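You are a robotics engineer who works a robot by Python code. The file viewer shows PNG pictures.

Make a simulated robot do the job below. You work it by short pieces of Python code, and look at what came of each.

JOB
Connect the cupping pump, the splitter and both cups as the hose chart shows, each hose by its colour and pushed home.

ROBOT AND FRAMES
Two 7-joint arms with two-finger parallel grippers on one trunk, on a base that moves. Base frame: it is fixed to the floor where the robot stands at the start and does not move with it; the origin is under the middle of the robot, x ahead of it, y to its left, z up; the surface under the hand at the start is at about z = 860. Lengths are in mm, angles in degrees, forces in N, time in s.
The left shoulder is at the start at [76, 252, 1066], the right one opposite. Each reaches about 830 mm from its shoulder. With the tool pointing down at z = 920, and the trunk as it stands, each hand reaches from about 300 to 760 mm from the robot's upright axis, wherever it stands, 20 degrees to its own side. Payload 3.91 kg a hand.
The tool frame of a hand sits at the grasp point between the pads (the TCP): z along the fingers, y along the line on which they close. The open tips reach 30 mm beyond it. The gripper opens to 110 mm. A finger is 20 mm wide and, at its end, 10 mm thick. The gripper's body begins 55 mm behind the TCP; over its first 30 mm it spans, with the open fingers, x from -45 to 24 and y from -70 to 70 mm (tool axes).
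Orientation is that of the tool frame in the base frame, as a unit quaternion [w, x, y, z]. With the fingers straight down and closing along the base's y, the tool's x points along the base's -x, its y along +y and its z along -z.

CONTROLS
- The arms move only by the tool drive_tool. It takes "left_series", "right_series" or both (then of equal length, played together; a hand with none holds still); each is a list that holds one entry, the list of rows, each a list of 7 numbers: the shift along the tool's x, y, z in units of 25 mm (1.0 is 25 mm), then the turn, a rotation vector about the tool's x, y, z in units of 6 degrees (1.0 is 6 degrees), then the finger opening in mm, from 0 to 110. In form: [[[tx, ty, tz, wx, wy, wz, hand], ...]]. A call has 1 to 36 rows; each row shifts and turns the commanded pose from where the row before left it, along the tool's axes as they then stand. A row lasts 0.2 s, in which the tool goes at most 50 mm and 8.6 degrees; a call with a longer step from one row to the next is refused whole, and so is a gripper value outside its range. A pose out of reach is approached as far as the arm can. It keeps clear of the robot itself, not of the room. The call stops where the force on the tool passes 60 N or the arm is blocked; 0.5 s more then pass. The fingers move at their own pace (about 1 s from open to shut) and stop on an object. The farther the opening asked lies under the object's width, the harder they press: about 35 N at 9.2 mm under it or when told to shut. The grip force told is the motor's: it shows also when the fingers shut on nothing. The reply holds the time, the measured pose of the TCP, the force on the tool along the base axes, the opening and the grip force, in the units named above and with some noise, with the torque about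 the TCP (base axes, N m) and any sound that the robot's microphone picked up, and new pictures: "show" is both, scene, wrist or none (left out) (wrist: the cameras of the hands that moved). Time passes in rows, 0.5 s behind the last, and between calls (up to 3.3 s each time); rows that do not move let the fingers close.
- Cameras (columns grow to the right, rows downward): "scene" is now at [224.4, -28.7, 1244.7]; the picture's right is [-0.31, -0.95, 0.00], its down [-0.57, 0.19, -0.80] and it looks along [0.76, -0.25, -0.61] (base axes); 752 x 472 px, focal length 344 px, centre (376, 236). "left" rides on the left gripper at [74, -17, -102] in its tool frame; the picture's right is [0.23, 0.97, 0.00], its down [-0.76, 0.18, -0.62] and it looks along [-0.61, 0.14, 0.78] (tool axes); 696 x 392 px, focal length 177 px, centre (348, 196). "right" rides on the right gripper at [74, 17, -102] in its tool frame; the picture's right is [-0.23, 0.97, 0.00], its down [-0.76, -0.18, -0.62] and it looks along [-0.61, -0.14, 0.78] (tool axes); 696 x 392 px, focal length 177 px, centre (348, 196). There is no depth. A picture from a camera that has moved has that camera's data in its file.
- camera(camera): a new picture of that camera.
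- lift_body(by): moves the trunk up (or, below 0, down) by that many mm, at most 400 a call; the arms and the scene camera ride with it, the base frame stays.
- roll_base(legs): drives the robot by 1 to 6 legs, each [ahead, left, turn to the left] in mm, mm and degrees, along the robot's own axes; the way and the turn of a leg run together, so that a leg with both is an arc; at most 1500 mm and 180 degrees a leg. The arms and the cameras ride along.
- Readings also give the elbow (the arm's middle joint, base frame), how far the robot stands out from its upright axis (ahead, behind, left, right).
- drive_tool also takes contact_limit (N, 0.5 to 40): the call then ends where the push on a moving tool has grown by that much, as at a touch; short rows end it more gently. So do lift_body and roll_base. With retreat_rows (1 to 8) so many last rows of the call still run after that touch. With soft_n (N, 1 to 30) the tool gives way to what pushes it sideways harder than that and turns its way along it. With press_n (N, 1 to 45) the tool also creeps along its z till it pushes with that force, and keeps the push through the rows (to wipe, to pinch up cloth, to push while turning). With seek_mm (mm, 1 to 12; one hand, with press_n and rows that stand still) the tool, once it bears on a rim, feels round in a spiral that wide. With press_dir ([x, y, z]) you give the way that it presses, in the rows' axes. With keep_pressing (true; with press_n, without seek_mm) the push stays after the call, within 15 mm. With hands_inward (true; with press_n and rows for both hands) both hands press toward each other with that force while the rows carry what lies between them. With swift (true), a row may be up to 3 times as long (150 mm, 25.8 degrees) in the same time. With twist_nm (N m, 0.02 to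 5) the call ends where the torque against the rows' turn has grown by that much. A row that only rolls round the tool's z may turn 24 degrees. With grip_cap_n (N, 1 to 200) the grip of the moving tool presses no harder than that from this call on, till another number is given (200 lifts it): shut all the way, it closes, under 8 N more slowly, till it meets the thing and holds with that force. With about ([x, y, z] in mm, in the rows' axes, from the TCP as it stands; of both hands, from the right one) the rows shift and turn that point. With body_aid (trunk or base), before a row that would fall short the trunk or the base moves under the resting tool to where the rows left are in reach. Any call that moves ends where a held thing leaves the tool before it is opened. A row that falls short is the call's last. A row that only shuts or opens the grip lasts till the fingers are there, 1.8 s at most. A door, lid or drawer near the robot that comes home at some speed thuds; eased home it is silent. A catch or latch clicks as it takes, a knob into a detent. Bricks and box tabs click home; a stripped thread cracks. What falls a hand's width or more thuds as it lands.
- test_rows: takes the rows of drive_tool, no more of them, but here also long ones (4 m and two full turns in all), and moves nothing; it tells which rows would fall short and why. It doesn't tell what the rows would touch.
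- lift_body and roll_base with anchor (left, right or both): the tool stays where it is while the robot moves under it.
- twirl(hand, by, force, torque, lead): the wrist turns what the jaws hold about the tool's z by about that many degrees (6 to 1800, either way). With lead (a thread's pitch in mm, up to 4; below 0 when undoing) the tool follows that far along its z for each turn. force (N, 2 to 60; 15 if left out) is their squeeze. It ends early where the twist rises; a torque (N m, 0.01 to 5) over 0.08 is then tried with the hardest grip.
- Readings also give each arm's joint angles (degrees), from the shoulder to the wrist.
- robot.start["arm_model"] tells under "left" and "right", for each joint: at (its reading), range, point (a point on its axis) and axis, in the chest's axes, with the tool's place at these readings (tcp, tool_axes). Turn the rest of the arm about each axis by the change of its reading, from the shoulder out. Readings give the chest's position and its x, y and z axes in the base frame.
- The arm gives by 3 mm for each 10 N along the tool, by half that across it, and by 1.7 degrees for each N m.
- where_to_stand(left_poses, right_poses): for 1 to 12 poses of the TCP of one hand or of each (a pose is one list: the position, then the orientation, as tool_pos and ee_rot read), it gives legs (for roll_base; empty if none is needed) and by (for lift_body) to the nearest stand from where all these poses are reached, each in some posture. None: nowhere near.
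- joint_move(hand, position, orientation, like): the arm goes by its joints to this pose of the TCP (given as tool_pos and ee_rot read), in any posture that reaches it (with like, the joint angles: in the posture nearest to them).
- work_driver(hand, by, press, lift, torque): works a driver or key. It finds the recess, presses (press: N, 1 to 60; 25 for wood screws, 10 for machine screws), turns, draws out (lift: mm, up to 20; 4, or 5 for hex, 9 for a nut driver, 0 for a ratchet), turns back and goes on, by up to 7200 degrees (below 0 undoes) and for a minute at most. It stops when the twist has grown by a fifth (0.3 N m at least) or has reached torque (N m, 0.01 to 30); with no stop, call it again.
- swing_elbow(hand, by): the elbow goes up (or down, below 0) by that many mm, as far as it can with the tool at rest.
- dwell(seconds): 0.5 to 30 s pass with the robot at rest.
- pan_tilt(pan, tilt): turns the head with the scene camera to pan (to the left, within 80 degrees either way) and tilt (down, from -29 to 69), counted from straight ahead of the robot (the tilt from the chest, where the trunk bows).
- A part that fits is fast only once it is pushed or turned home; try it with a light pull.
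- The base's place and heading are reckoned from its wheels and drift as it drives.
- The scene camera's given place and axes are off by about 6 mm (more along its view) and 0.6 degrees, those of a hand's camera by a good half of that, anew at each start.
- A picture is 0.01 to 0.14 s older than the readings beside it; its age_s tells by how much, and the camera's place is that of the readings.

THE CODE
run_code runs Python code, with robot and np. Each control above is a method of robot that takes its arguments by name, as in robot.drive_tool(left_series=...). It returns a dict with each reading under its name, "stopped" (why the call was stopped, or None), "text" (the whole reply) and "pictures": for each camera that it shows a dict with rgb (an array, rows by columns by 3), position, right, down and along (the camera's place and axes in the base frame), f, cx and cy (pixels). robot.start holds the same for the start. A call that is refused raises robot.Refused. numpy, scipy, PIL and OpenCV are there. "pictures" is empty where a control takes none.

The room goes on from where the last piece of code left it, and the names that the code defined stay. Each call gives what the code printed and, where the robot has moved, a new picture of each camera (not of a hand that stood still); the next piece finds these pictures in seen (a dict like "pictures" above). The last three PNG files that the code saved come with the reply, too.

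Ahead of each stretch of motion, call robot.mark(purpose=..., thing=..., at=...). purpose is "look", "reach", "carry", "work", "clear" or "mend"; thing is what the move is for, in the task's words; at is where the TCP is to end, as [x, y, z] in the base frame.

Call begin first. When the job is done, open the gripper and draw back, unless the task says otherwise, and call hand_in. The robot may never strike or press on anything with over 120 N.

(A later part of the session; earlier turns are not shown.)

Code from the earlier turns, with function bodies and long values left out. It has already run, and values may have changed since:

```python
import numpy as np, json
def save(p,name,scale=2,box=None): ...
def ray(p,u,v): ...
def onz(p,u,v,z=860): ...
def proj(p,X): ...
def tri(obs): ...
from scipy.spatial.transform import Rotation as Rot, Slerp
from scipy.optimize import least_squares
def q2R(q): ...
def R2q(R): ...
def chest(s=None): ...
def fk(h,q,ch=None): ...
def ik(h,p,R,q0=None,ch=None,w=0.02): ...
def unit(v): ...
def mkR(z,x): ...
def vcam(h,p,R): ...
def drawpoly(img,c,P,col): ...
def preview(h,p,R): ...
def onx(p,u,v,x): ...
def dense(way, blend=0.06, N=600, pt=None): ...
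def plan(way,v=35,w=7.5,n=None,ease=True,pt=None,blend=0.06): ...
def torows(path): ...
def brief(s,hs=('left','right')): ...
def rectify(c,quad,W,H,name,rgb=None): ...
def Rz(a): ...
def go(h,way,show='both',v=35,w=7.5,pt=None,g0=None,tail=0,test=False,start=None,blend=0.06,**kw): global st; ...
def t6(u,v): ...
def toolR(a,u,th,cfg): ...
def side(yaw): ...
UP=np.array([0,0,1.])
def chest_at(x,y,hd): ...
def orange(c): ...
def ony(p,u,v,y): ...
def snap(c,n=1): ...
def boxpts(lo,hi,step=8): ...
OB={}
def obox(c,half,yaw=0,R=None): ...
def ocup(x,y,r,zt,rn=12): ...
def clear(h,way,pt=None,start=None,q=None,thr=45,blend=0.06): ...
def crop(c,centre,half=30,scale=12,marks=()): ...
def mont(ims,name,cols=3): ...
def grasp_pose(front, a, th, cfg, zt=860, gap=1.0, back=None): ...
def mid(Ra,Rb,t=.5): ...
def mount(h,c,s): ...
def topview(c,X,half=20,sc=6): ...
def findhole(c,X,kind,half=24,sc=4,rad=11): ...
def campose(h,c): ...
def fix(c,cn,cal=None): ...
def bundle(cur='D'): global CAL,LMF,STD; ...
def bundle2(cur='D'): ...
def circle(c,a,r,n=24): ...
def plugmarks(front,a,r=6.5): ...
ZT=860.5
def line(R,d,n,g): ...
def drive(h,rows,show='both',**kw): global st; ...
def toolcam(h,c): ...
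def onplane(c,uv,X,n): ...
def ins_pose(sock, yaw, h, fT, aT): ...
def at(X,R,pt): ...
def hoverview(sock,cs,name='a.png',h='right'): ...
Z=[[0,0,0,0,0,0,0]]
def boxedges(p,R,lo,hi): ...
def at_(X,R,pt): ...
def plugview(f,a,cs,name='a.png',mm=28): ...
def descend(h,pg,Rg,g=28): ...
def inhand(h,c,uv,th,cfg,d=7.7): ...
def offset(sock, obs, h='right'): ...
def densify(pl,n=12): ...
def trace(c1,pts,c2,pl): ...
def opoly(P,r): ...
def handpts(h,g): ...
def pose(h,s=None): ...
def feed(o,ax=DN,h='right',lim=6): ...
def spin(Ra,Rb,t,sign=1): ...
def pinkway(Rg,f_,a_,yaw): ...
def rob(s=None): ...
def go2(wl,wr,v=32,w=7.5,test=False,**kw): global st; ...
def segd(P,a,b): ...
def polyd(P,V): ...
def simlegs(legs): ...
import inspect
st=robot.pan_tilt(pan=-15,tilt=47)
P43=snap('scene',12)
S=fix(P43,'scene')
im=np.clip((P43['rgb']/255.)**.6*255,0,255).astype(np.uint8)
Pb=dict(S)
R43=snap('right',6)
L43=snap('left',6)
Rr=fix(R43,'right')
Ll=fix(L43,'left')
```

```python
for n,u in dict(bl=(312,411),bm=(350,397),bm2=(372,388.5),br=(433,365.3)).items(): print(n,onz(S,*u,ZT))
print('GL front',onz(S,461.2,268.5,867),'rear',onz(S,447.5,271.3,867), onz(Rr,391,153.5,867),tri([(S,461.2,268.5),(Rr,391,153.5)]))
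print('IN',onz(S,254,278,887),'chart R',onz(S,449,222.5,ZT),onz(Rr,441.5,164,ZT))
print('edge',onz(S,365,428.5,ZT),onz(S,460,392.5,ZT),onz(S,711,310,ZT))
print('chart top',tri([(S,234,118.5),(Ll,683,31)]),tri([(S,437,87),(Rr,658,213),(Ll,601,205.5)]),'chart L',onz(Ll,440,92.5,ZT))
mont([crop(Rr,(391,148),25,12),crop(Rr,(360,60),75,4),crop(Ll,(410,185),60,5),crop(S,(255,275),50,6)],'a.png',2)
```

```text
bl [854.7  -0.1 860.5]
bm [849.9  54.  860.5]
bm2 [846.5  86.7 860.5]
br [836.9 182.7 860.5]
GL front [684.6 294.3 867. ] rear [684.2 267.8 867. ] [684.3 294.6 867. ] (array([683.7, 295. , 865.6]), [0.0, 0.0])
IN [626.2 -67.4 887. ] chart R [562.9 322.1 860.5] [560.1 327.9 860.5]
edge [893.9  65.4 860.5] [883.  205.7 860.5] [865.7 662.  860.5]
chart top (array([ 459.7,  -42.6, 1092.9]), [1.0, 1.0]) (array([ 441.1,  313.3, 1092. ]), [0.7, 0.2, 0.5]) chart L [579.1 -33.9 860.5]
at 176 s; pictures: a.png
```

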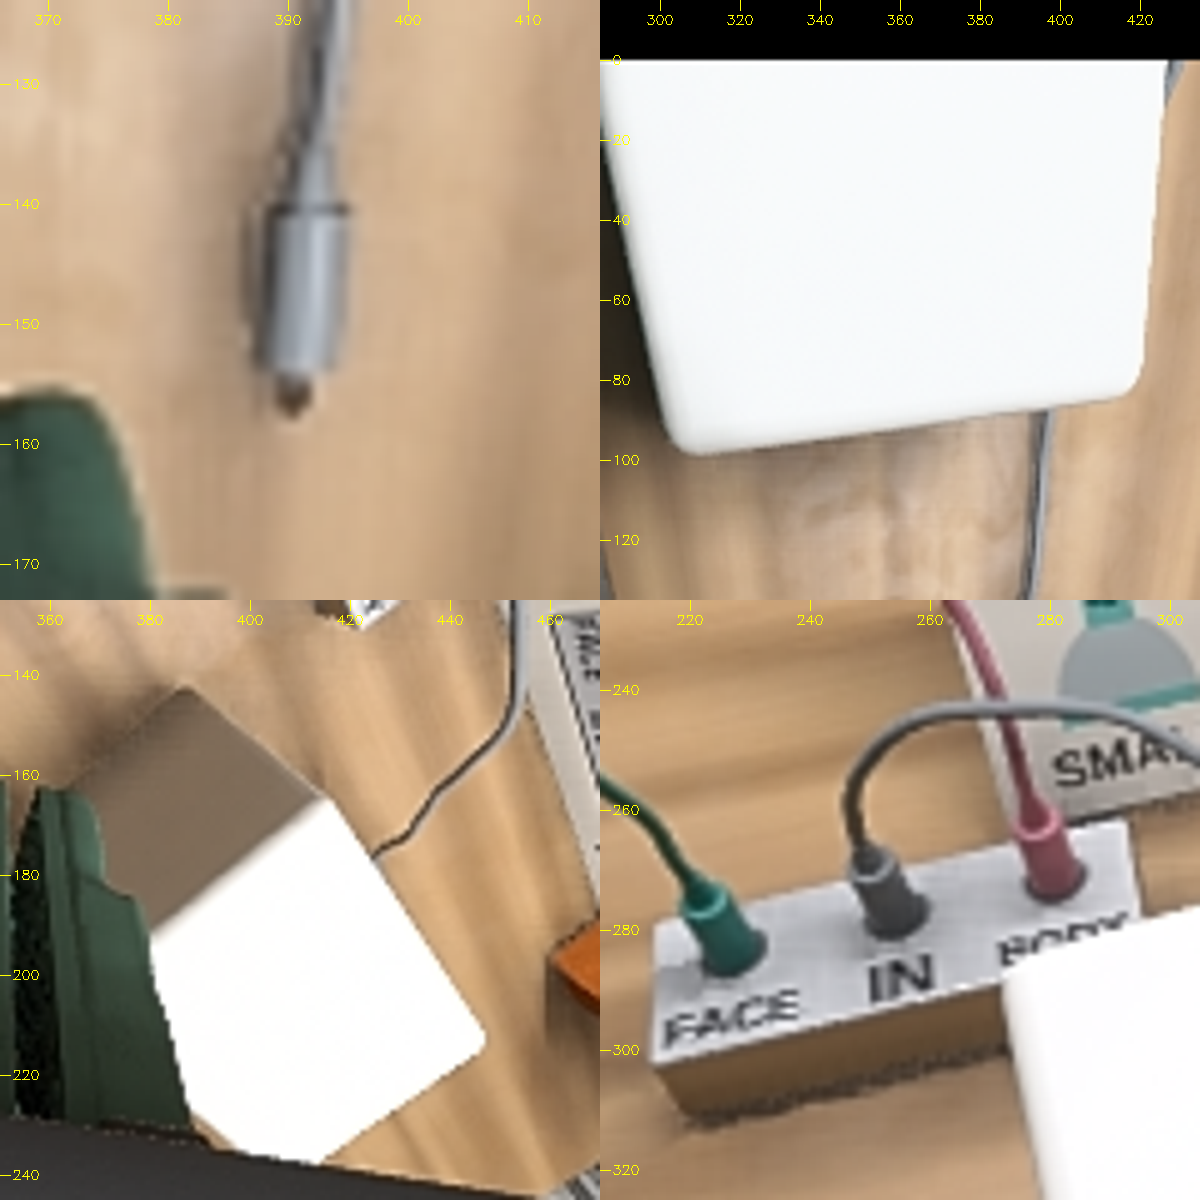

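```python
B0=onz(S,312,411,ZT);B1=onz(S,433,365.3,ZT);ty=unit(B1-B0);nf=np.array([ty[1],-ty[0],0]);print('normal',nf,np.degrees(np.arctan2(nf[1],nf[0])))
SUC=onplane(S,(341.4,392.1),B0,nf);AIR=onplane(S,(407.9,367.1),B0,nf);print('SUC',SUC,'AIR',AIR)
print('disc',onplane(S,(333.6,394.6),B0,nf),onplane(S,(349.2,389.6),B0,nf))
print('green top',onplane(S,(293,376),B0,nf),onplane(S,(447,321.5),B0,nf))
# rounded box fit on silhouettes
def rb(x):
    cx,cy,yaw,a,b,H,r=x;pts=[]
    th=np.linspace(0,np.pi/2,7)
    for sx in(-1,1):
      for sy in(-1,1):
        for sz in(-1,1):
          for t in th:
            for f in th: pts.append([sx*(a-r+r*np.cos(t)*np.cos(f)),sy*(b-r+r*np.sin(t)*np.cos(f)),H/2+sz*(H/2-r+r*np.sin(f))])
    return np.array(pts)@Rz(yaw).T+[cx,cy,ZT]
from scipy.spatial import ConvexHull
sil=[(S,[(300,277),(340,265.8),(390,251),(426,276),(440,302),(275.5,308),(285,359),(443,337),(437,360),(300,394.5),(350,397),(372,388.5),(420,370.2),(320,408.7)]),
     (Rr,[(292,40),(300.7,80),(340,94.3),(396,87),(423.5,50),(426,16)]),
     (Ll,[(376,150),(402,153),(425,176.5),(440,201),(432,225.5)])]
def projs(c,P):
    D=P-c['position'];z=D@c['along'];return np.c_[c['cx']+c['f']*(D@c['right'])/z,c['cy']+c['f']*(D@c['down'])/z]
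def res(x):
    P=rb(x);r=[]
    for c,us in sil:
        E=ConvexHull(projs(c,P)).equations
        r+=[(E[:,:2]@np.array(u)+E[:,2]).max() for u in us]
    return r+[(x[6]-7)/2]
o=least_squares(res,[785,85,5.5,60,98,136,7]);print(o.x,np.round(o.fun,1));PB=o.x
nf=Rz(PB[2])[:,0];FC=np.array([PB[0],PB[1],ZT])+nf*PB[3]
SUC=onplane(S,(341.4,392.1),FC,nf);AIR=onplane(S,(407.9,367.1),FC,nf);print('SUC',SUC,'AIR',AIR)
```

```text
normal [1.  0.1 0. ] 5.565744677609277
SUC [850.4  44.1 889.5] AIR [841.  140.3 890.4]
disc [851.4  33.5 890.9] [849.4  54.8 888. ]
green top [854.9  -2.1 988.9] [836.6 185.4 990.5]
[782.7  85.9   6.3  64.2  99.4 134.6   6.4] [ 0.6 -0.1 -0.1  0.2 -0.9 -0.2  0.6 -1.  -0.3 -0.9  0.6  0.8  1.2  0.6
 -0.8 -0.6  0.1  1.1  0.   0.   1.   0.1  0.4 -1.2  0.3 -0.3]
SUC [851.9  44.2 893.7] AIR [841.3 140.2 891.2]
at 176 s; pictures: none, as the robot has not moved
```

```python
nf=Rz(5.7)[:,0];SUC=onplane(S,(341.4,392.1),B0,nf);axp=-nf;print(SUC)
print('vase base',onz(S,466,233,ZT),onz(Rr,423,172,ZT))
OB={'table':obox([590,0,ZT-20],[308,700,20],2.7),'pump':obox([782.5,85.9,ZT+68],[64.5,100,68],5.8),
 'split':obox([635,-67,873],[28,62,14],5),'vase':obox([520,385,1090],[80,60,235],0),
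 'chart':obox([510,140,976],[3,180,130],R=Rz(2.9)@Rot.from_euler('y',-27.2,degrees=True).as_matrix())}
GLf=np.array([684.4,294.4,867]);GLa=unit([0.01,1,0])
pg,Rg=grasp_pose(GLf,GLa,62,'H',zt=ZT,gap=-.7,back=21);print(pg,Rg)
fT0=Rg.T@(GLf-pg)
ph=pg+[0,6,35]
p,R=pose('right')
way=[(np.array([715,288,1020.]),mid(R,Rg,.7),26),(ph,Rg,26),(pg,Rg,26)]
q=clear('right',way)
def bigrows(h,ws):
    p,R=pose(h);rows=[]
    for P,RR,g in ws:
        rows.append([float(v) for v in np.r_[R.T@(P-p)/25,np.degrees(Rot.from_matrix(R.T@RR).as_rotvec())/6,g]]);p,R=P,RR
    return rows
for phi in (0,20,40,55):
    u=np.cos(np.radians(phi))*UP+np.sin(np.radians(phi))*Rz(5.7)[:,1]
    Ri=toolR(axp,u,62,'H');pi_=at_(SUC+nf*20,Ri,fT0)
    R1=mid(Rg,Ri,.3);R2=mid(Rg,Ri,.7)
    w2=[(at_([690,270,1060],Rg,fT0),Rg,0),(at_([790,60,1070],R1,fT0),R1,0),(at_([900,0,1010],R2,fT0),R2,0),(at_([895,10,910],Ri,fT0),Ri,0),(pi_,Ri,0)]
    print(phi);qq=clear('right',w2,start=(pg,Rg),q=q);print(' wrist',fk('right',qq)[2][5])
    print(robot.test_rows(right_series=[bigrows('right',way+w2)])['text'])
print([j['range'] for j in robot.start['arm_model']['right']['joints']] if 'joints' in robot.start['arm_model']['right'] else robot.start['arm_model']['right'])
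```

```text
[850.3  44.1 889.2]
vase base [599.6 343.6 860.5] [601.  344.1 860.5]
[684.1 268.1 891. ] [[-0.  -1.   0. ]
 [-0.9  0.   0.5]
 [-0.5  0.  -0.9]]
clear: flange/pump -5@18, finger/table -1@18, wrist/pump 5@18, body/pump 12@18, cam/pump 14@13, fore/pump 33@18 | n 18 q [ 107.1   31.1 -107.3   95.2 -106.1   97.   -22.1] e 0.0 el [ 827.6  431.9 1160.8]
0
clear: wrist/otherbody -8@29, flange/pump -5@0, finger/table -1@0, wrist/pump 5@0, body/pump 11@1, cam/pump 20@2, flange/otherbody 21@29, finger/pump 22@48, fore/pump 33@0, cam/otherbody 37@29, fore/otherbody 43@31 | n 48 q [ 117.1    0.9 -118.2  136.9 -127.2   86.7  -42.3] e 0.0 el [ 795.2  262.9 1211.3]
 wrist [ 985.2   57.4 1081. ]
right hand would fall short: row 6, 7 (row 6: the arm would meet the robot's body; short by 22.0 mm and 6.0 degrees; another posture of the arm reaches the last pose; with body_aid the robot looks for a place from which the rows are in reach)
20
clear: flange/pump -5@0, finger/table -1@0, wrist/pump 5@0, body/pump 11@1, wrist/otherbody 16@29, cam/pump 20@2, finger/pump 22@48, cam/otherbody 30@28, fore/pump 33@0, flange/otherbody 40@29 | n 48 q [ 119.4   10.2 -127.4  144.  -150.7   72.6  -29. ] e 2.8 el [ 796.5  319.5 1220.7]
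 wrist [ 976.7  120.5 1068.4]
right hand would fall short: row 6, 7, 8 (row 6: the arm would meet the robot's body; short by 35.0 mm and 10.0 degrees; the last pose is in reach with the trunk moved by 50.0 mm; with body_aid the robot looks for a place from which the rows are in reach)
40
clear: flange/pump -5@0, finger/table -1@0, wrist/pump 5@0, body/pump 11@1, cam/pump 20@2, finger/pump 22@48, cam/otherbody 32@28, fore/pump 33@0, wrist/otherbody 38@28 | n 48 q [  27.5   29.4  -51.6  144.  -162.5   74.7 -107.4] e 12.4 el [1073.3  430.   892.4]
 wrist [ 963.7  175.5 1028.4]
right hand would fall short: row 6, 7, 8 (row 6: the arm would meet the robot's body; short by 46.0 mm and 13.0 degrees; the last pose is in reach with the trunk moved by 50.0 mm; with body_aid the robot looks for a place from which the rows are in reach)
55
clear: flange/pump -5@0, finger/table -1@0, wrist/pump 5@0, body/pump 11@1, cam/pump 20@2, finger/pump 22@48, body/table 28@48, fore/pump 33@0, cam/otherbody 33@28 | n 48 q [  -0.1   11.7  -23.7  143.5 -146.1   68.6 -140.5] e 0.0 el [1219.5  344.3  873.6]
 wrist [969.6 213.8 999.2]
right hand would fall short: row 6, 7, 8 (row 6: the arm would meet the robot's body; short by 52.0 mm and 16.0 degrees; another posture of the arm reaches the last pose; with body_aid the robot looks for a place from which the rows are in reach)
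{'at': [116.03, 38.55, -59.0, 123.74, -78.21, 115.16, -93.47], 'range': [[-66.0, 170.0], [-23.0, 147.0], [-147.0, 147.0], [2.0, 144.0], [-164.0, 164.0], [-115.0, 115.0], [-172.0, 172.0]], 'point': [[20.0, -182.0, 0.0], [20.0, -252.0, 0.0], [90.2, -314.2, 34.3], [261.5, -439.3, 135.1], [265.7, -354.9, 193.6], [228.2, -166.1, 274.9], [257.4, -166.1, 228.2]], 'axis': [[0.0, -1.0, 0.0], [0.4388, 0.0, -0.8986], [0.7027, -0.6232, 0.3431], [-0.6646, -0.4028, 0.6294], [-0.1791, 0.9036, 0.3892], [-0.846, 0.0606, -0.5298], [0.5307, -0.0003, -0.8475]], 'slides': [False, False, False, False, False, False, False], 'tcp': [329.1, -166.2, 113.8], 'tool_axes': [[-0.8475, 0.0001, -0.5307], [0.0002, 1.0, -0.0002], [0.5307, -0.0003, -0.8475]]}
at 176 s; pictures: scene
```

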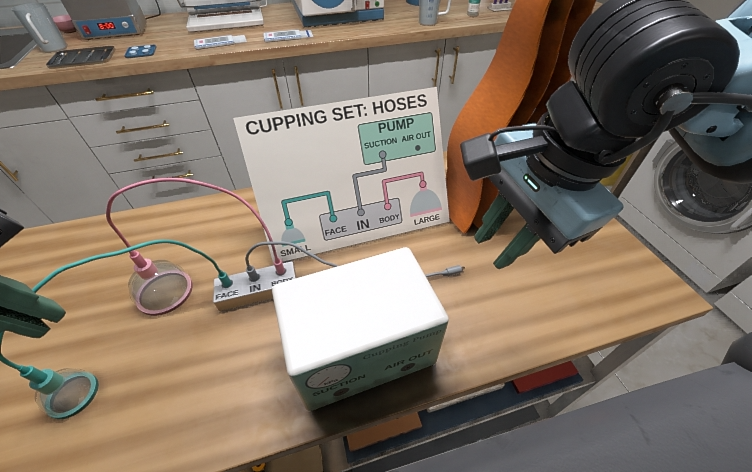

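```python
p,R=pose('right');out=fk('right',st['right_joint angles']);J=out[2]
print([np.round(R.T@(j-p),1) for j in J[4:]])
M=[circle(p+R@[0,0,z],R[:,2],r) for z,r in((-110,33),(-125,36),(-145,36))]
# joint 6 axis by finite difference
q=np.array(st['right_joint angles']);q2=q.copy();q2[5]+=1
a6=unit(Rot.from_matrix(fk('right',q2)[1]@out[1].T).as_rotvec());print(a6,R.T@a6)
W=p+R@[0,0,-190]
M+=[circle(W+a6*s,a6,45) for s in(-35,35)]
E=[[(-25,-58,-108),(25,-58,-108),(25,58,-108),(-25,58,-108),(-25,-58,-108)],[(-25,-58,-55),(25,-58,-55),(25,58,-55)]]
M+=[p+np.array(e)@R.T for e in E]
mont([crop(S,(600,135),140,4,M),crop(S,(600,135),140,4)],'a.png',2)
```

```text
[array([-183.8,  -98.3, -200.9]), array([   0.2,    0.3, -190.2]), array([   0.2,    0.3, -135.2])]
[ 1.  -0.3 -0.1] [ 0.5 -0.9  0. ]
at 176 s; pictures: none, as the robot has not moved
```

View /workdir/runs/start0/a.png

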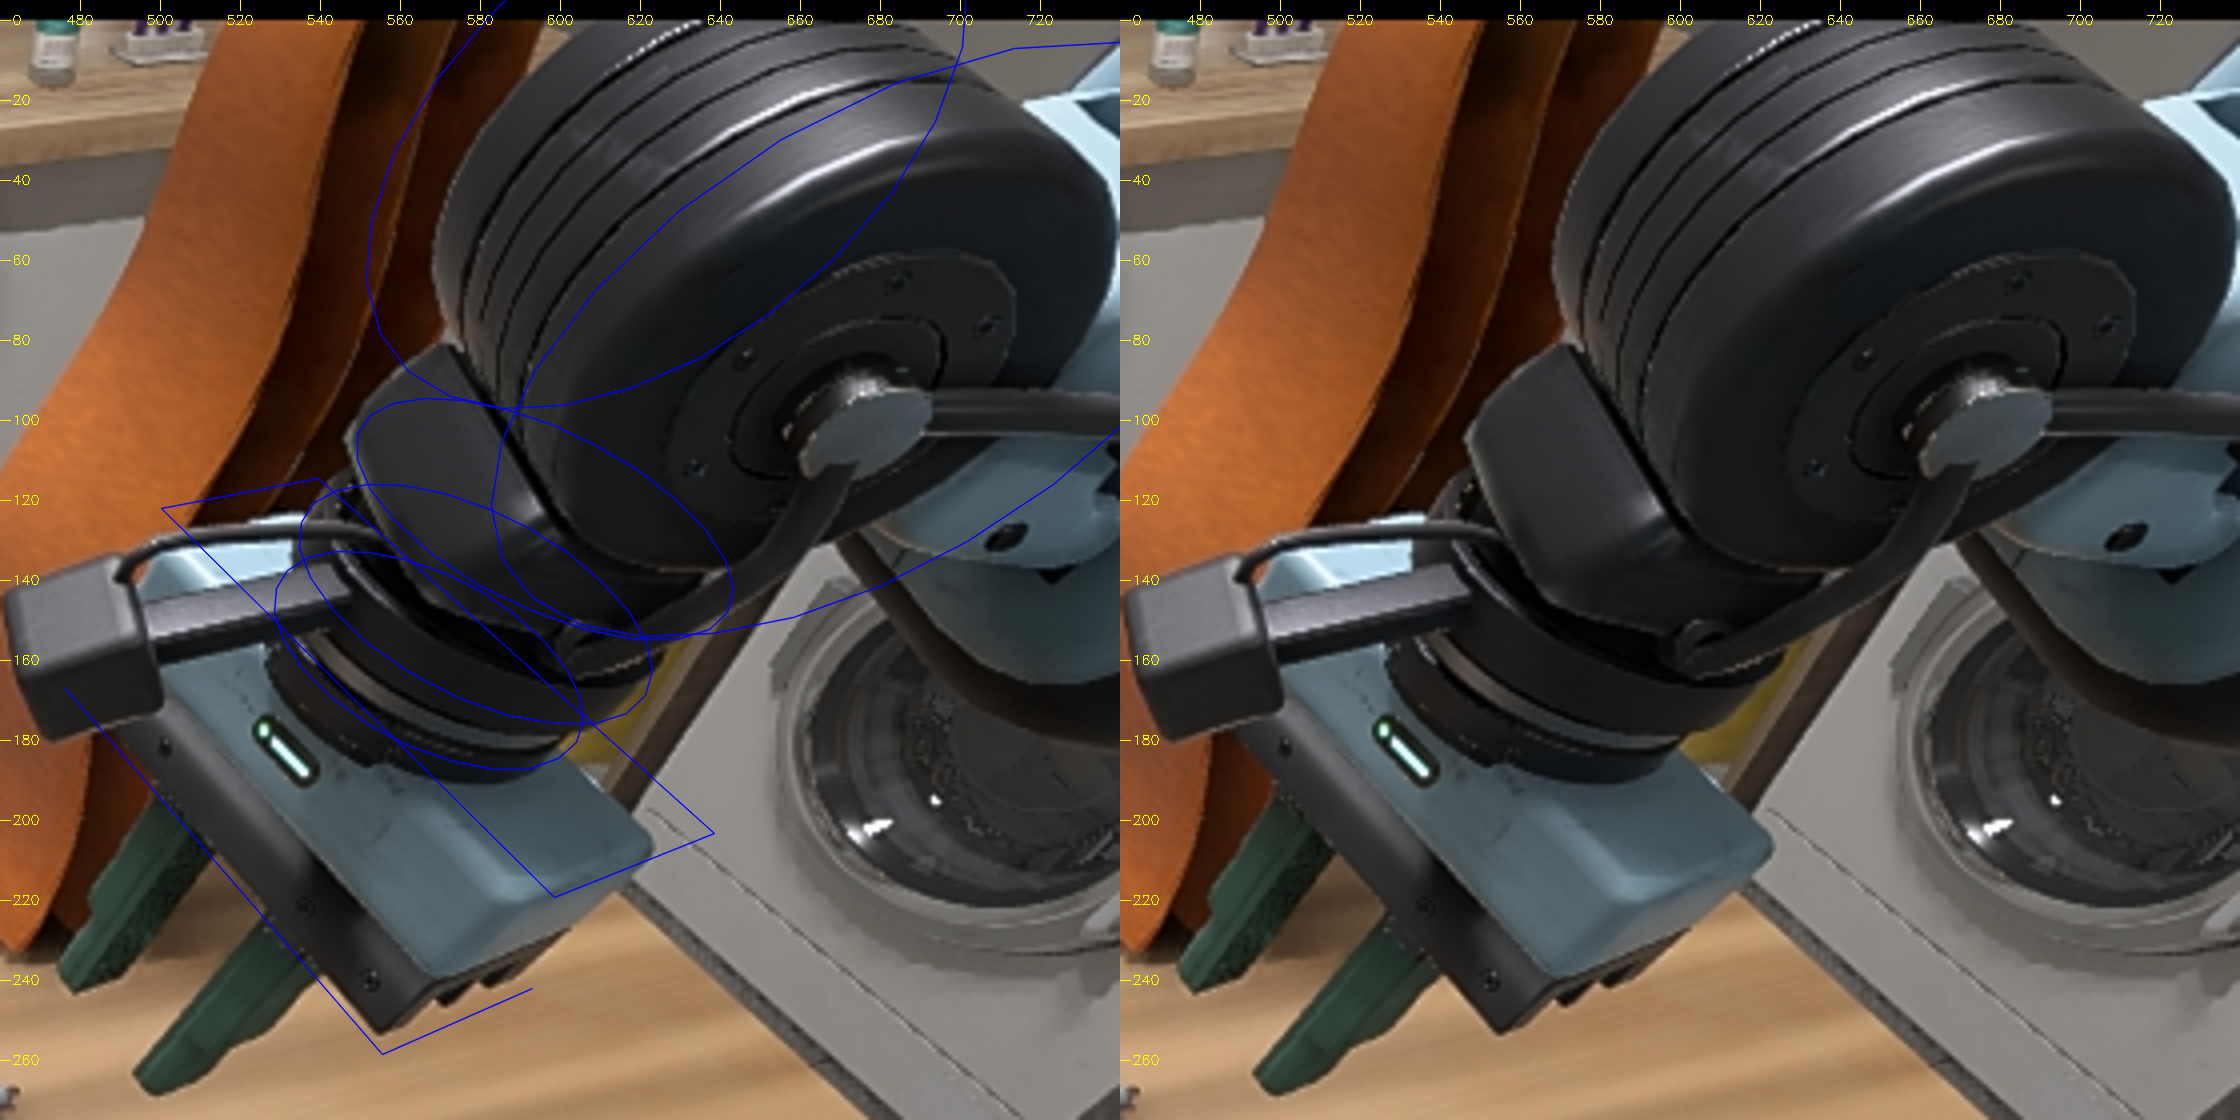

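```python
src=inspect.getsource(clear).replace("@RR.T,45)","@RR.T,38)").replace("(J[5][None],62)","(J[5][None],53)");exec(src)
def GLpose(f,yaw=4.5,th=63,roll=3):
    a=np.array([np.sin(np.radians(yaw)),np.cos(np.radians(yaw)),0])
    pg,Rg=grasp_pose(f-16*GLa+16*a,a,th,'H',zt=ZT,gap=-.7,back=21)
    Q=Rot.from_rotvec(-a*np.radians(roll)).as_matrix();c=f-16*GLa
    return c+Q@(pg-c)+[0,0,1],Q@Rg
pg,Rg=GLpose(GLf);print(pg,np.round(Rg,3).tolist());fT0=Rg.T@(GLf-pg);fT0[1]=0
ph=pg+[0,4,35]
p,R=pose('right')
way=[(np.array([700,292,1030.]),mid(R,Rg,.75),24),(ph,Rg,24),(pg,Rg,24)]
q=clear('right',way)
Rl=Rz(25)@Rg;pl=at_([695,255,1045],Rl,fT0)
wl=[(pg+[-2,0,60],Rg,0),(pg+[-2,-8,130],Rg,0),(pl,Rl,0)]
ql=clear('right',wl,start=(pg,Rg),q=q)
OB0=OB
for sh in ([130,0,0],[150,-100,0],[190,-100,0],[170,-170,0]):
  sh=np.array(sh,float);OB={k:(lambda P,f=f:f(P+sh)) for k,f in OB0.items()}
  for phi in (0,25):
    u=np.cos(np.radians(phi))*UP+np.sin(np.radians(phi))*Rz(5.7)[:,1]
    Ri=toolR(axp,u,63,'H');pi_=at_(SUC+nf*20-sh,Ri,fT0)
    R2=mid(Rl,Ri,.6)
    w2=[(at_([890,-25,1030]-sh,R2,fT0),R2,0),(at_([890,-5,925]-sh,Ri,fT0),Ri,0),(pi_,Ri,0)]
    print(sh,phi);qq=clear('right',w2,start=(pl,Rl),q=ql)
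    print('   ',robot.test_rows(right_series=[bigrows('right',way+wl+w2)])['text'])
OB=OB0
```

```text
[682.2 268.8 892. ] [[-0.046, -0.996, 0.082], [-0.89, 0.078, 0.449], [-0.453, -0.052, -0.89]]
clear: finger/table -1@19, flange/pump 12@19, body/pump 12@19, wrist/pump 24@19, cam/pump 32@14, fore/pump 37@19 | n 19 q [ 107.    30.4 -106.7   91.5 -101.7   97.5  -22.7] e 0.0 el [ 825.9  428.3 1160.8]
clear: finger/table -0@0, flange/pump 12@0, body/pump 12@0, wrist/pump 24@0, cam/pump 34@0, fore/pump 37@0 | n 13 q [124.3  31.8 -97.9 106.9 -93.4 109.4 -38.6] e 0.0 el [ 834.6  434.5 1254.8]
[130.   0.   0.] 0
clear: wrist/otherbody -19@18, flange/otherbody 7@18, fore/otherbody 20@19, finger/pump 22@30, finger/table 22@30, body/pump 28@30, body/otherfing 42@19 | n 30 q [ 113.3   14.6 -112.1  119.4 -126.1   77.3  -71.3] e 0.0 el [ 797.9  341.1 1191.9]
    every row is in reach
[130.   0.   0.] 25
clear: finger/table 19@30, finger/pump 22@30, body/pump 28@30, wrist/otherbody 30@18, flange/otherbody 43@18 | n 30 q [ 106.4   31.4 -110.1  126.1 -141.4   56.1  -66.2] e 0.0 el [ 828.9  433.6 1156.1]
    every row is in reach
[ 150. -100.    0.] 0
clear: finger/pump 22@23, finger/table 22@23, body/pump 28@23 | n 23 q [ 112.4   34.1 -112.9  126.9 -130.9   73.6  -82. ] e 0.0 el [ 834.7  448.3 1185.9]
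    every row is in reach
[ 150. -100.    0.] 25
clear: finger/table 19@23, finger/pump 22@23, body/pump 28@23 | n 23 q [ 104.5   50.9 -108.   128.6 -136.    47.9  -84.2] e 0.0 el [ 895.5  525.5 1154.5]
    every row is in reach
[ 190. -100.    0.] 0
clear: finger/pump 22@22, finger/table 22@22, body/pump 28@22 | n 22 q [ 111.9   33.7 -110.9  119.3 -128.2   70.2  -88.7] e 0.0 el [ 833.5  446.  1183.9]
    every row is in reach
[ 190. -100.    0.] 25
clear: finger/table 19@22, finger/pump 22@22, body/pump 28@22 | n 22 q [ 104.1   48.7 -105.5  120.7 -129.3   45.1  -91.6] e 0.0 el [ 886.6  516.2 1153.3]
    every row is in reach
[ 170. -170.    0.] 0
clear: finger/pump 22@19, finger/table 22@19, body/pump 28@19 | n 19 q [ 111.7   47.5 -112.2  127.2 -131.4   68.5  -93.8] e 0.0 el [ 879.8  511.7 1181.9]
    every row is in reach
[ 170. -170.    0.] 25
clear: finger/table 19@20, finger/pump 22@20, body/pump 28@20 | n 20 q [ 103.9   62.1 -106.4  125.3 -125.3   41.1 -102.1] e 0.0 el [ 945.6  566.3 1159.3]
    every row is in reach
at 176 s; pictures: scene
```

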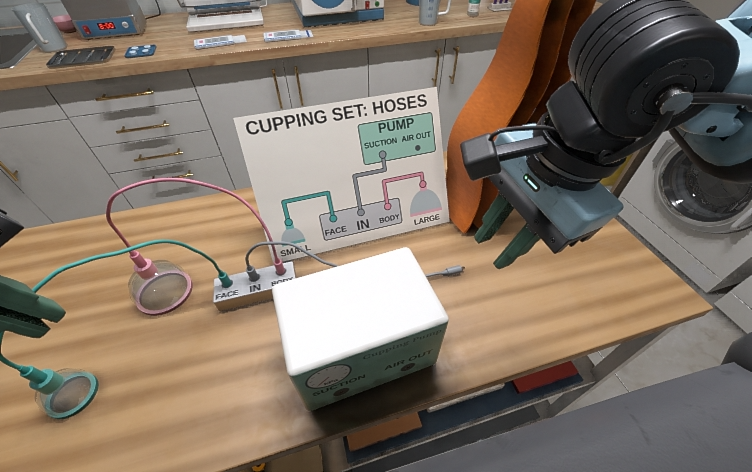

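```python
robot.mark(purpose='reach',thing='grey hose, free plug',at=[float(v) for v in pg])
go('right',way[:2],v=32,contact_limit=None) if False else go('right',way[:2],v=32)
R44=snap('right',6);P44=snap('scene',6)
plugview(GLf,GLa,[(R44,'right'),(P44,'scene')],'h1.png')
```

```text
stopped: None t 178.7
right [680.3 273.9 926.4] z [0.081, 0.452, -0.888] x [-0.047, -0.888, -0.457] F [0.6, 0.0, -0.1] M [0.02, -0.01, 0.01] w 23.3 g 0.0 q [109.7, 32.1, -104.6, 93.5, -100.1, 101.0, -23.4] el [827.2, 436.3, 1176.0]
  >> right joints allow a turn about the tool's z of: [200.0, -150.0]
  >> stops so far: 1
  err [-2.   1.1 -0.6] [ 0.2  0.1 -0. ] rows 10
at 179 s; pictures: scene, right, h1.png
```

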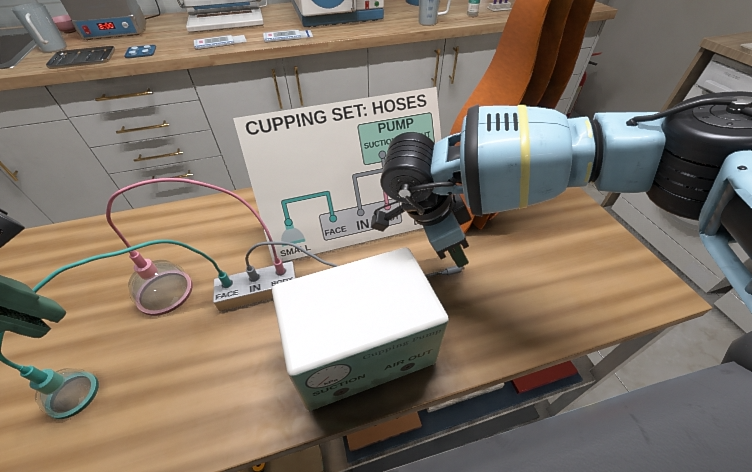

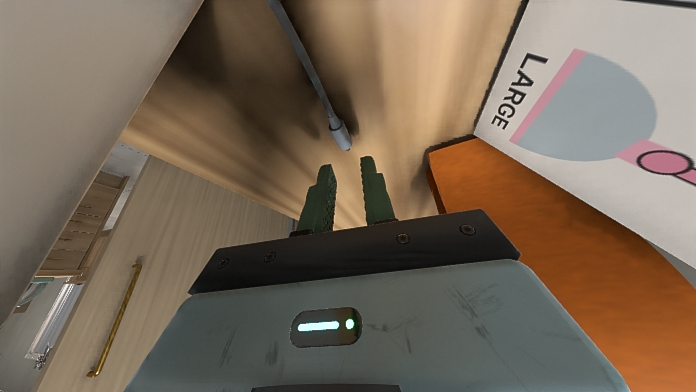

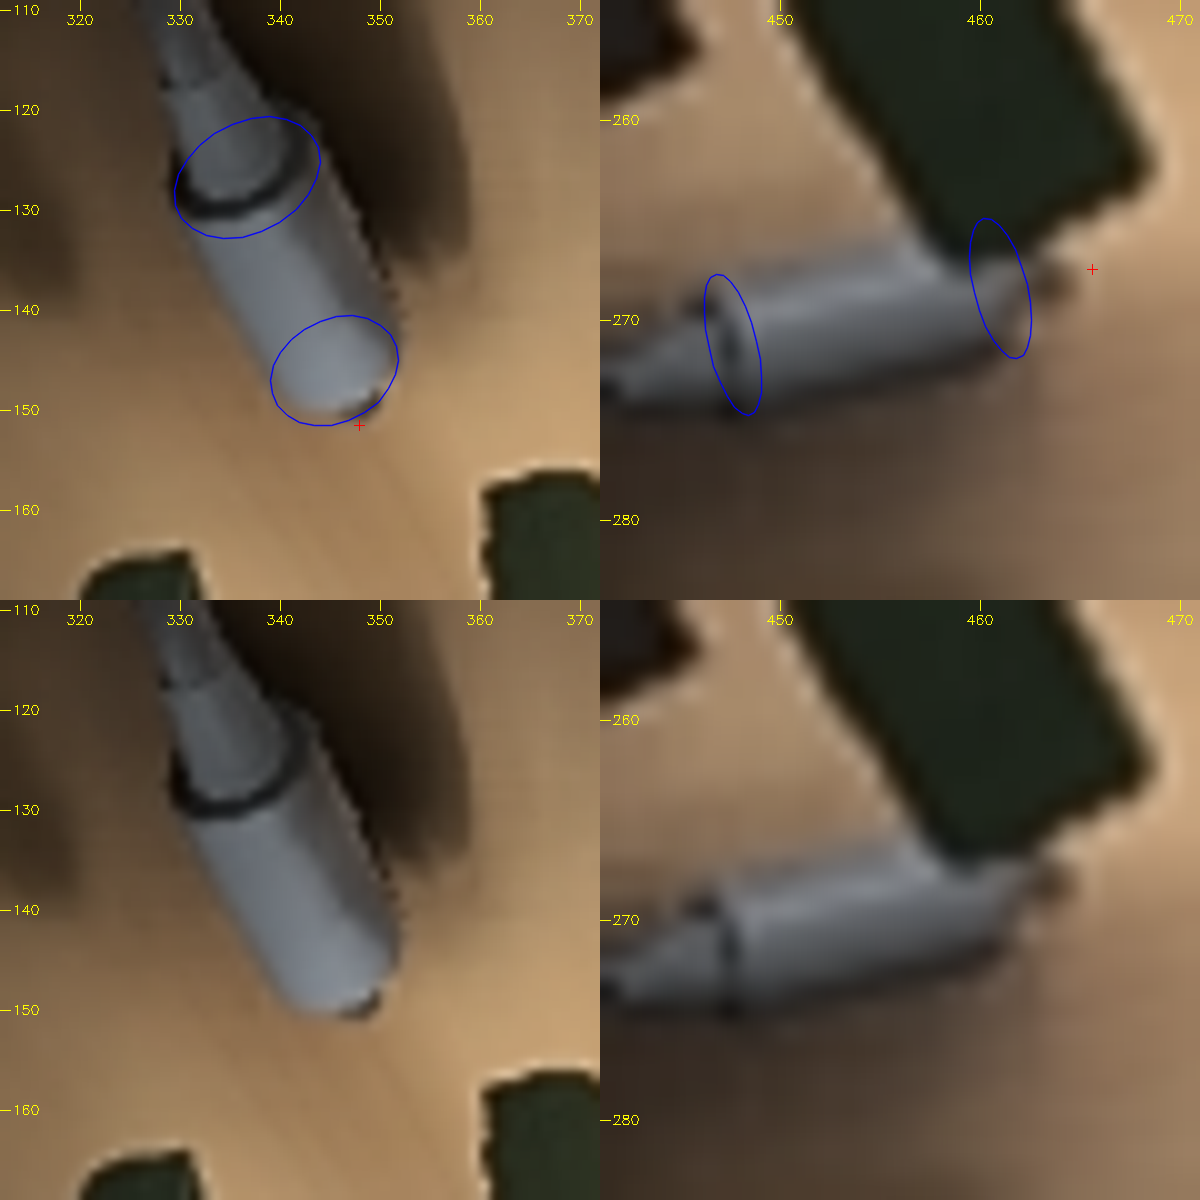

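```python
Rr=fix(R44,'right');print('pump rear foot',onz(Rr,205,0,ZT),onz(Rr,160,74,ZT),onz(Rr,135,115,ZT))
GLf=GLf+[0,-1.0,0];pg,Rg=GLpose(GLf)
p,R=descend('right',pg,Rg,24)
R45=snap('right',4);P45=snap('scene',4)
plugview(GLf,GLa,[(R45,'right'),(P45,'scene')],'h2.png')
```

```text
pump rear foot [718.3 181.  860.5] [776.2 197.2 860.5] [829.  212.1 860.5]
stopped: stopped in row 13 (right hand): the force on the tool changed by as much as was asked; the commanded pose now lies on the row's line, as far along as the tool got t 182.0
right [683.7 267.3 891.3] z [0.084, 0.445, -0.891] x [-0.044, -0.892, -0.45] F [0.6, 0.7, -0.2] M [0.01, -0.02, 0.05] w 23.3 g 0.0 q [106.2, 30.6, -105.6, 91.8, -102.2, 98.1, -22.6] el [828.0, 428.7, 1158.8]
  >> right joints allow a turn about the tool's z of: [200.0, -150.0]
  >> stops so far: 1
  >> stopped in row 13 (right hand): the force on the tool changed by as much as was asked; the commanded pose now lies on the row's line, as far along as the tool got
  true [683.7 267.3 891.3]
  off [ 1.5 -0.5 -0.7]
at 182 s; pictures: scene, right, h2.png
```

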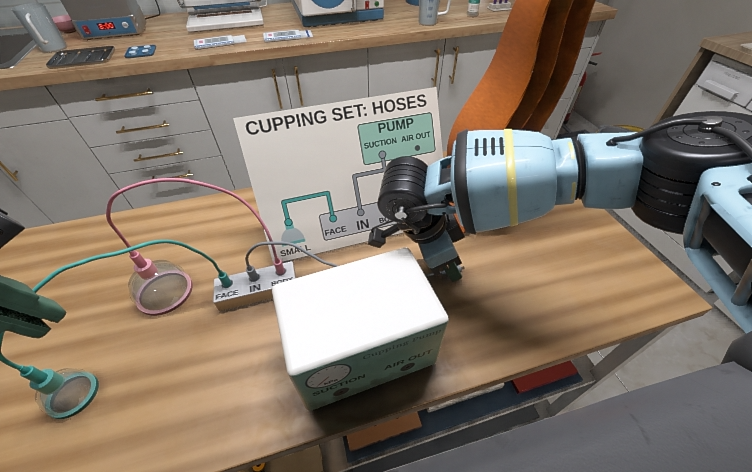

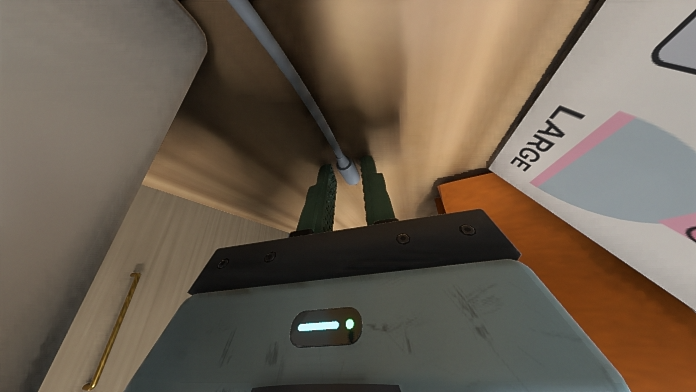

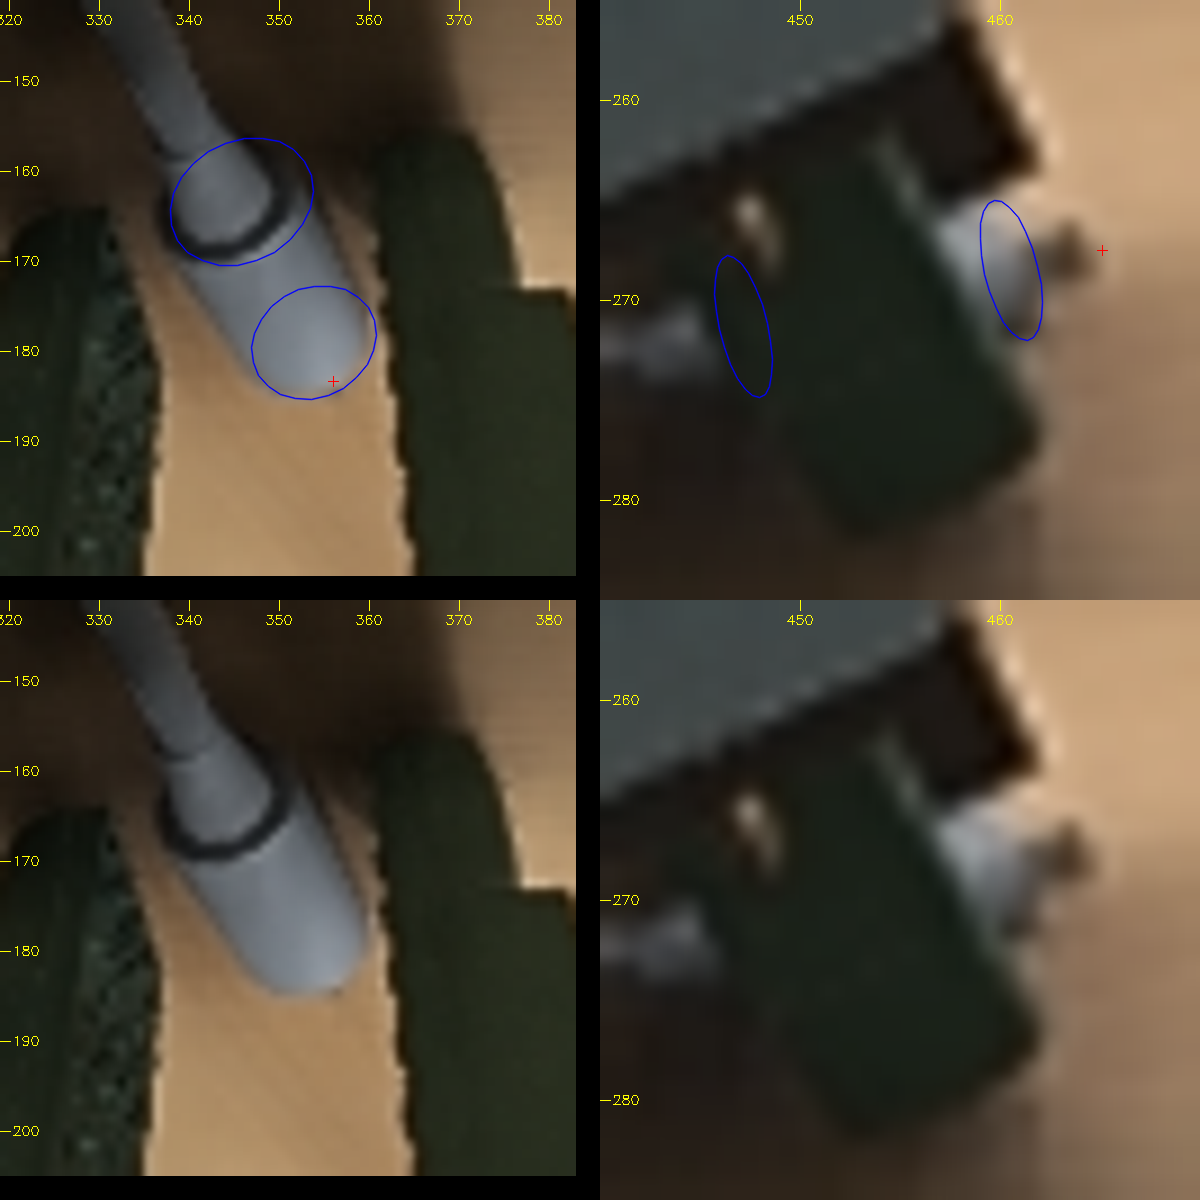

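```python
p,R=drive('right',Z,show='none')
R46=snap('right',6);P46=snap('scene',4)
aT=unit((R.T@GLa)*[1,0,1]);fT=onplane(toolcam('right',R46),(349.9,176.9),R.T@(GLf-p),aT);print(aT.tolist(),fT,R.T@(GLf-p))
T=toolcam('right',R46);Sx=fix(P46,'scene');f=p+R@fT;a=R@aT
mont([crop(T,(348,170),25,12,[circle(fT,aT,6.5),circle(fT-26*aT,aT,6.5),fT+9*aT]),crop(T,(348,170),25,12),crop(Sx,proj(Sx,f),15,20,[circle(f,a,6.5),f+9*a])],'g1.png',3)
```

```text
stopped: None t 182.6
right [683.9 267.4 891. ] z [0.084, 0.445, -0.891] x [-0.044, -0.892, -0.45] F [0.0, 0.6, 0.3] M [-0.01, -0.02, -0.01] w 12.6 g 35.5 q [106.1, 30.6, -105.6, 91.8, -102.2, 98.1, -22.6] el [828.0, 428.7, 1158.8]
  >> right joints allow a turn about the tool's z of: [200.0, -150.0]
  >> stops so far: 1
  true [683.9 267.4 891. ]
[-0.8944412301801243, 0.0, 0.44718551603765716] [-11.   -0.3  35.9] [-12.4   2.8  33.1]
at 183 s; pictures: scene, right, g1.png
```

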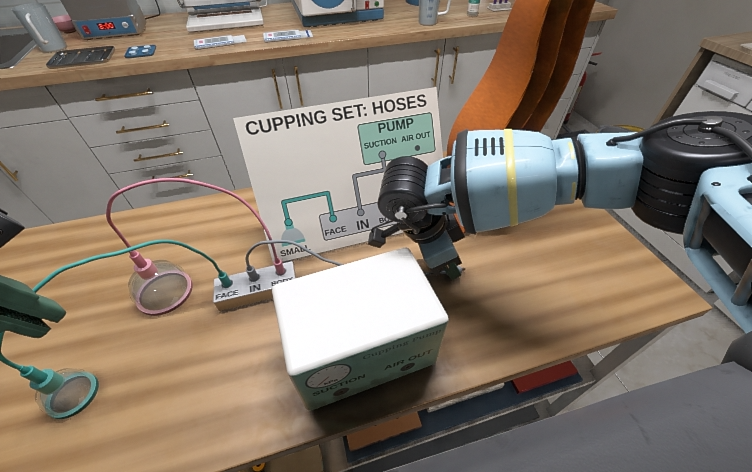

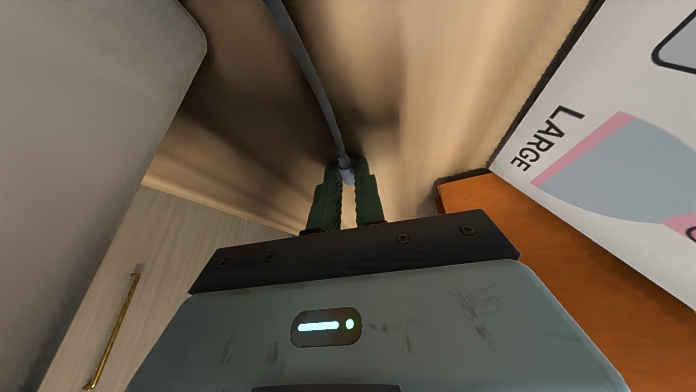

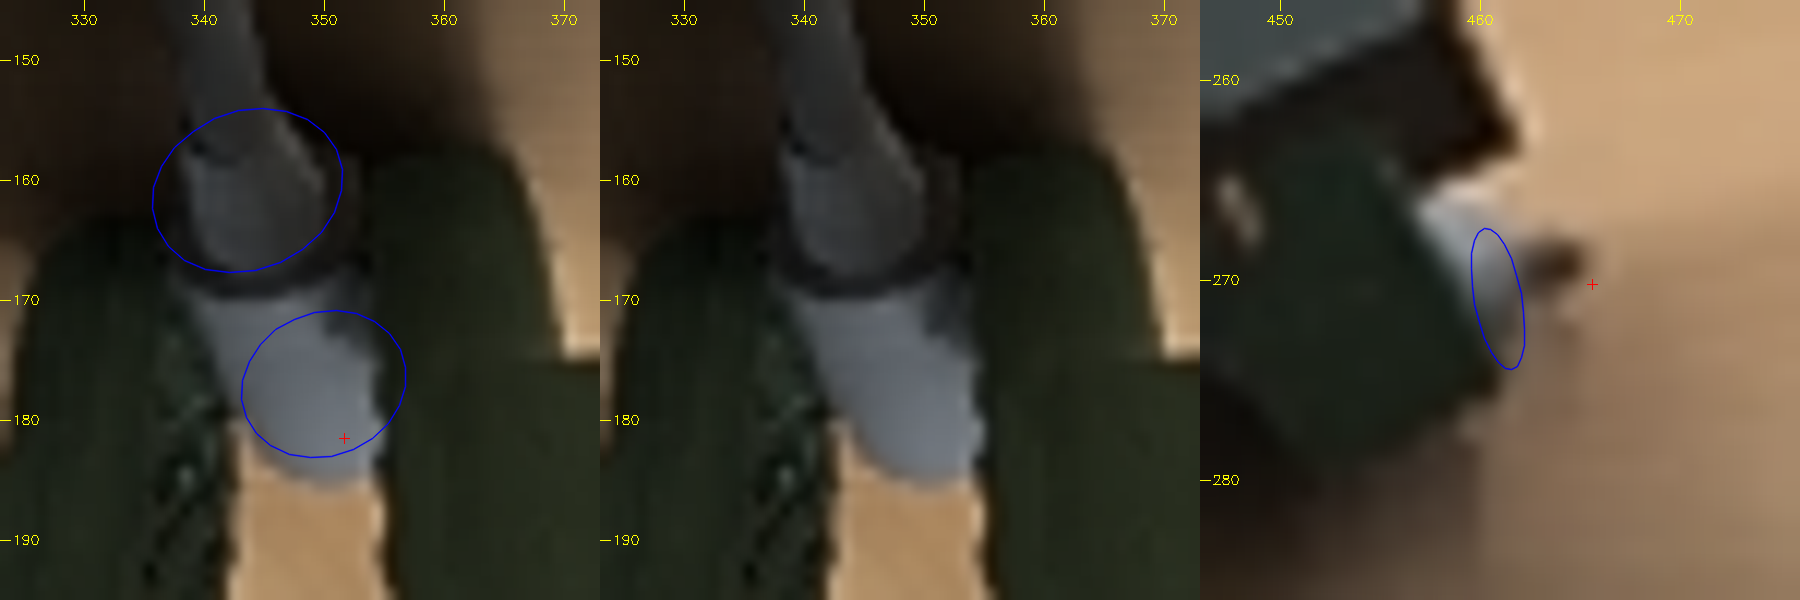

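```python
fT=onplane(T,(350.8,179.4),R.T@(GLf-p),aT);print(fT)
robot.mark(purpose='carry',thing='grey hose to pump SUCTION',at=[897,49,913])
p,R=pose('right')
Rl=Rz(30)@Rg;pl=at_([700,225,1050],Rl,fT)
wl=[(p+[-3,2,60],Rg,0),(p+[-3,-6,140],Rz(8)@Rg,0),(pl,Rl,0)]
clear('right',wl)
go('right',wl,v=32)
```

```text
[-12.2   0.2  33.4]
clear: finger/table -1@0, flange/pump 10@0, body/pump 11@0, wrist/pump 23@0, cam/pump 32@0, fore/pump 36@0 | n 15 q [123.8  28.2 -96.2 107.6 -93.4 109.8 -39.2] e 0.0 el [ 826.1  415.2 1256. ]
stopped: None t 185.0
right [ 710.8  199.8 1074.7] z [-0.152, 0.431, -0.889] x [0.405, -0.793, -0.454] F [1.0, 0.3, 0.5] M [0.02, -0.03, -0.02] w 12.6 g 35.0 q [135.1, 25.6, -109.8, 107.4, -85.9, 98.7, -39.2] el [837.8, 403.9, 1310.6]
  >> right joints allow a turn about the tool's z of: [210.0, -130.0]
  >> stops so far: 1
  err [ 0.2 -1.5  0.3] [-0.  -0.1  0. ] rows 10
at 185 s; pictures: scene, right
```

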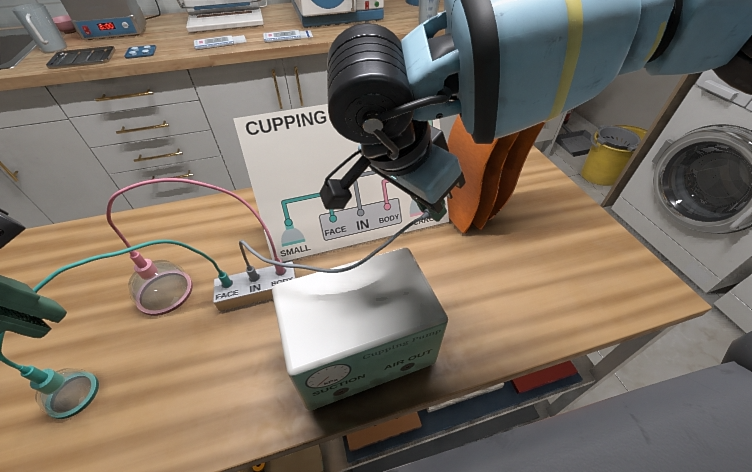

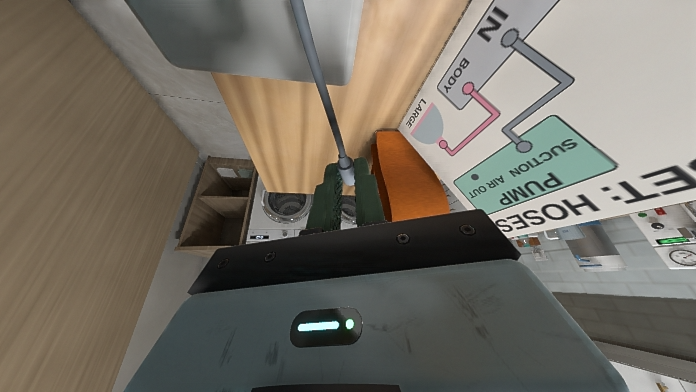

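```python
st=robot.roll_base(legs=[[-170,110,0]]);brief(st);print(st['robot x, y, heading'])
P47=snap('scene',10);R47=snap('right',6);L47=snap('left',6);S=fix(P47,'scene')
Pb=dict(S);Pb['rgb']=np.clip((P47['rgb']/255.)**.6*255,0,255).astype(np.uint8)
mont([crop(Pb,proj(S,[845,90,910]),80,6,[B0,B1,SUC]),crop(Pb,proj(S,SUC),30,16,[SUC])],'s1.png',2)
```

```text
stopped: None t 187.4
left [ 990.7 -282.3 1150.3] z [-0.213, 0.111, -0.971] x [-0.73, -0.678, 0.083] F [-0.2, -0.3, -0.1] M [0.0, -0.02, 0.03] w 3.7 g 0.0 q [123.7, 56.8, -72.7, 133.8, 104.0, -96.0, -59.0] el [1107.8, -590.9, 1245.3]
right [ 877.4   91.1 1074.1] z [-0.153, 0.43, -0.89] x [0.406, -0.793, -0.453] F [0.0, 0.5, -0.7] M [-0.03, -0.01, -0.01] w 12.6 g 35.0 q [135.1, 25.6, -109.6, 107.4, -85.9, 98.9, -39.1] el [1004.0, 296.9, 1307.3]
  >> stops so far: 1
[1346.4, -70.7, -179.2]
at 187 s; pictures: scene, right, left, s1.png
```

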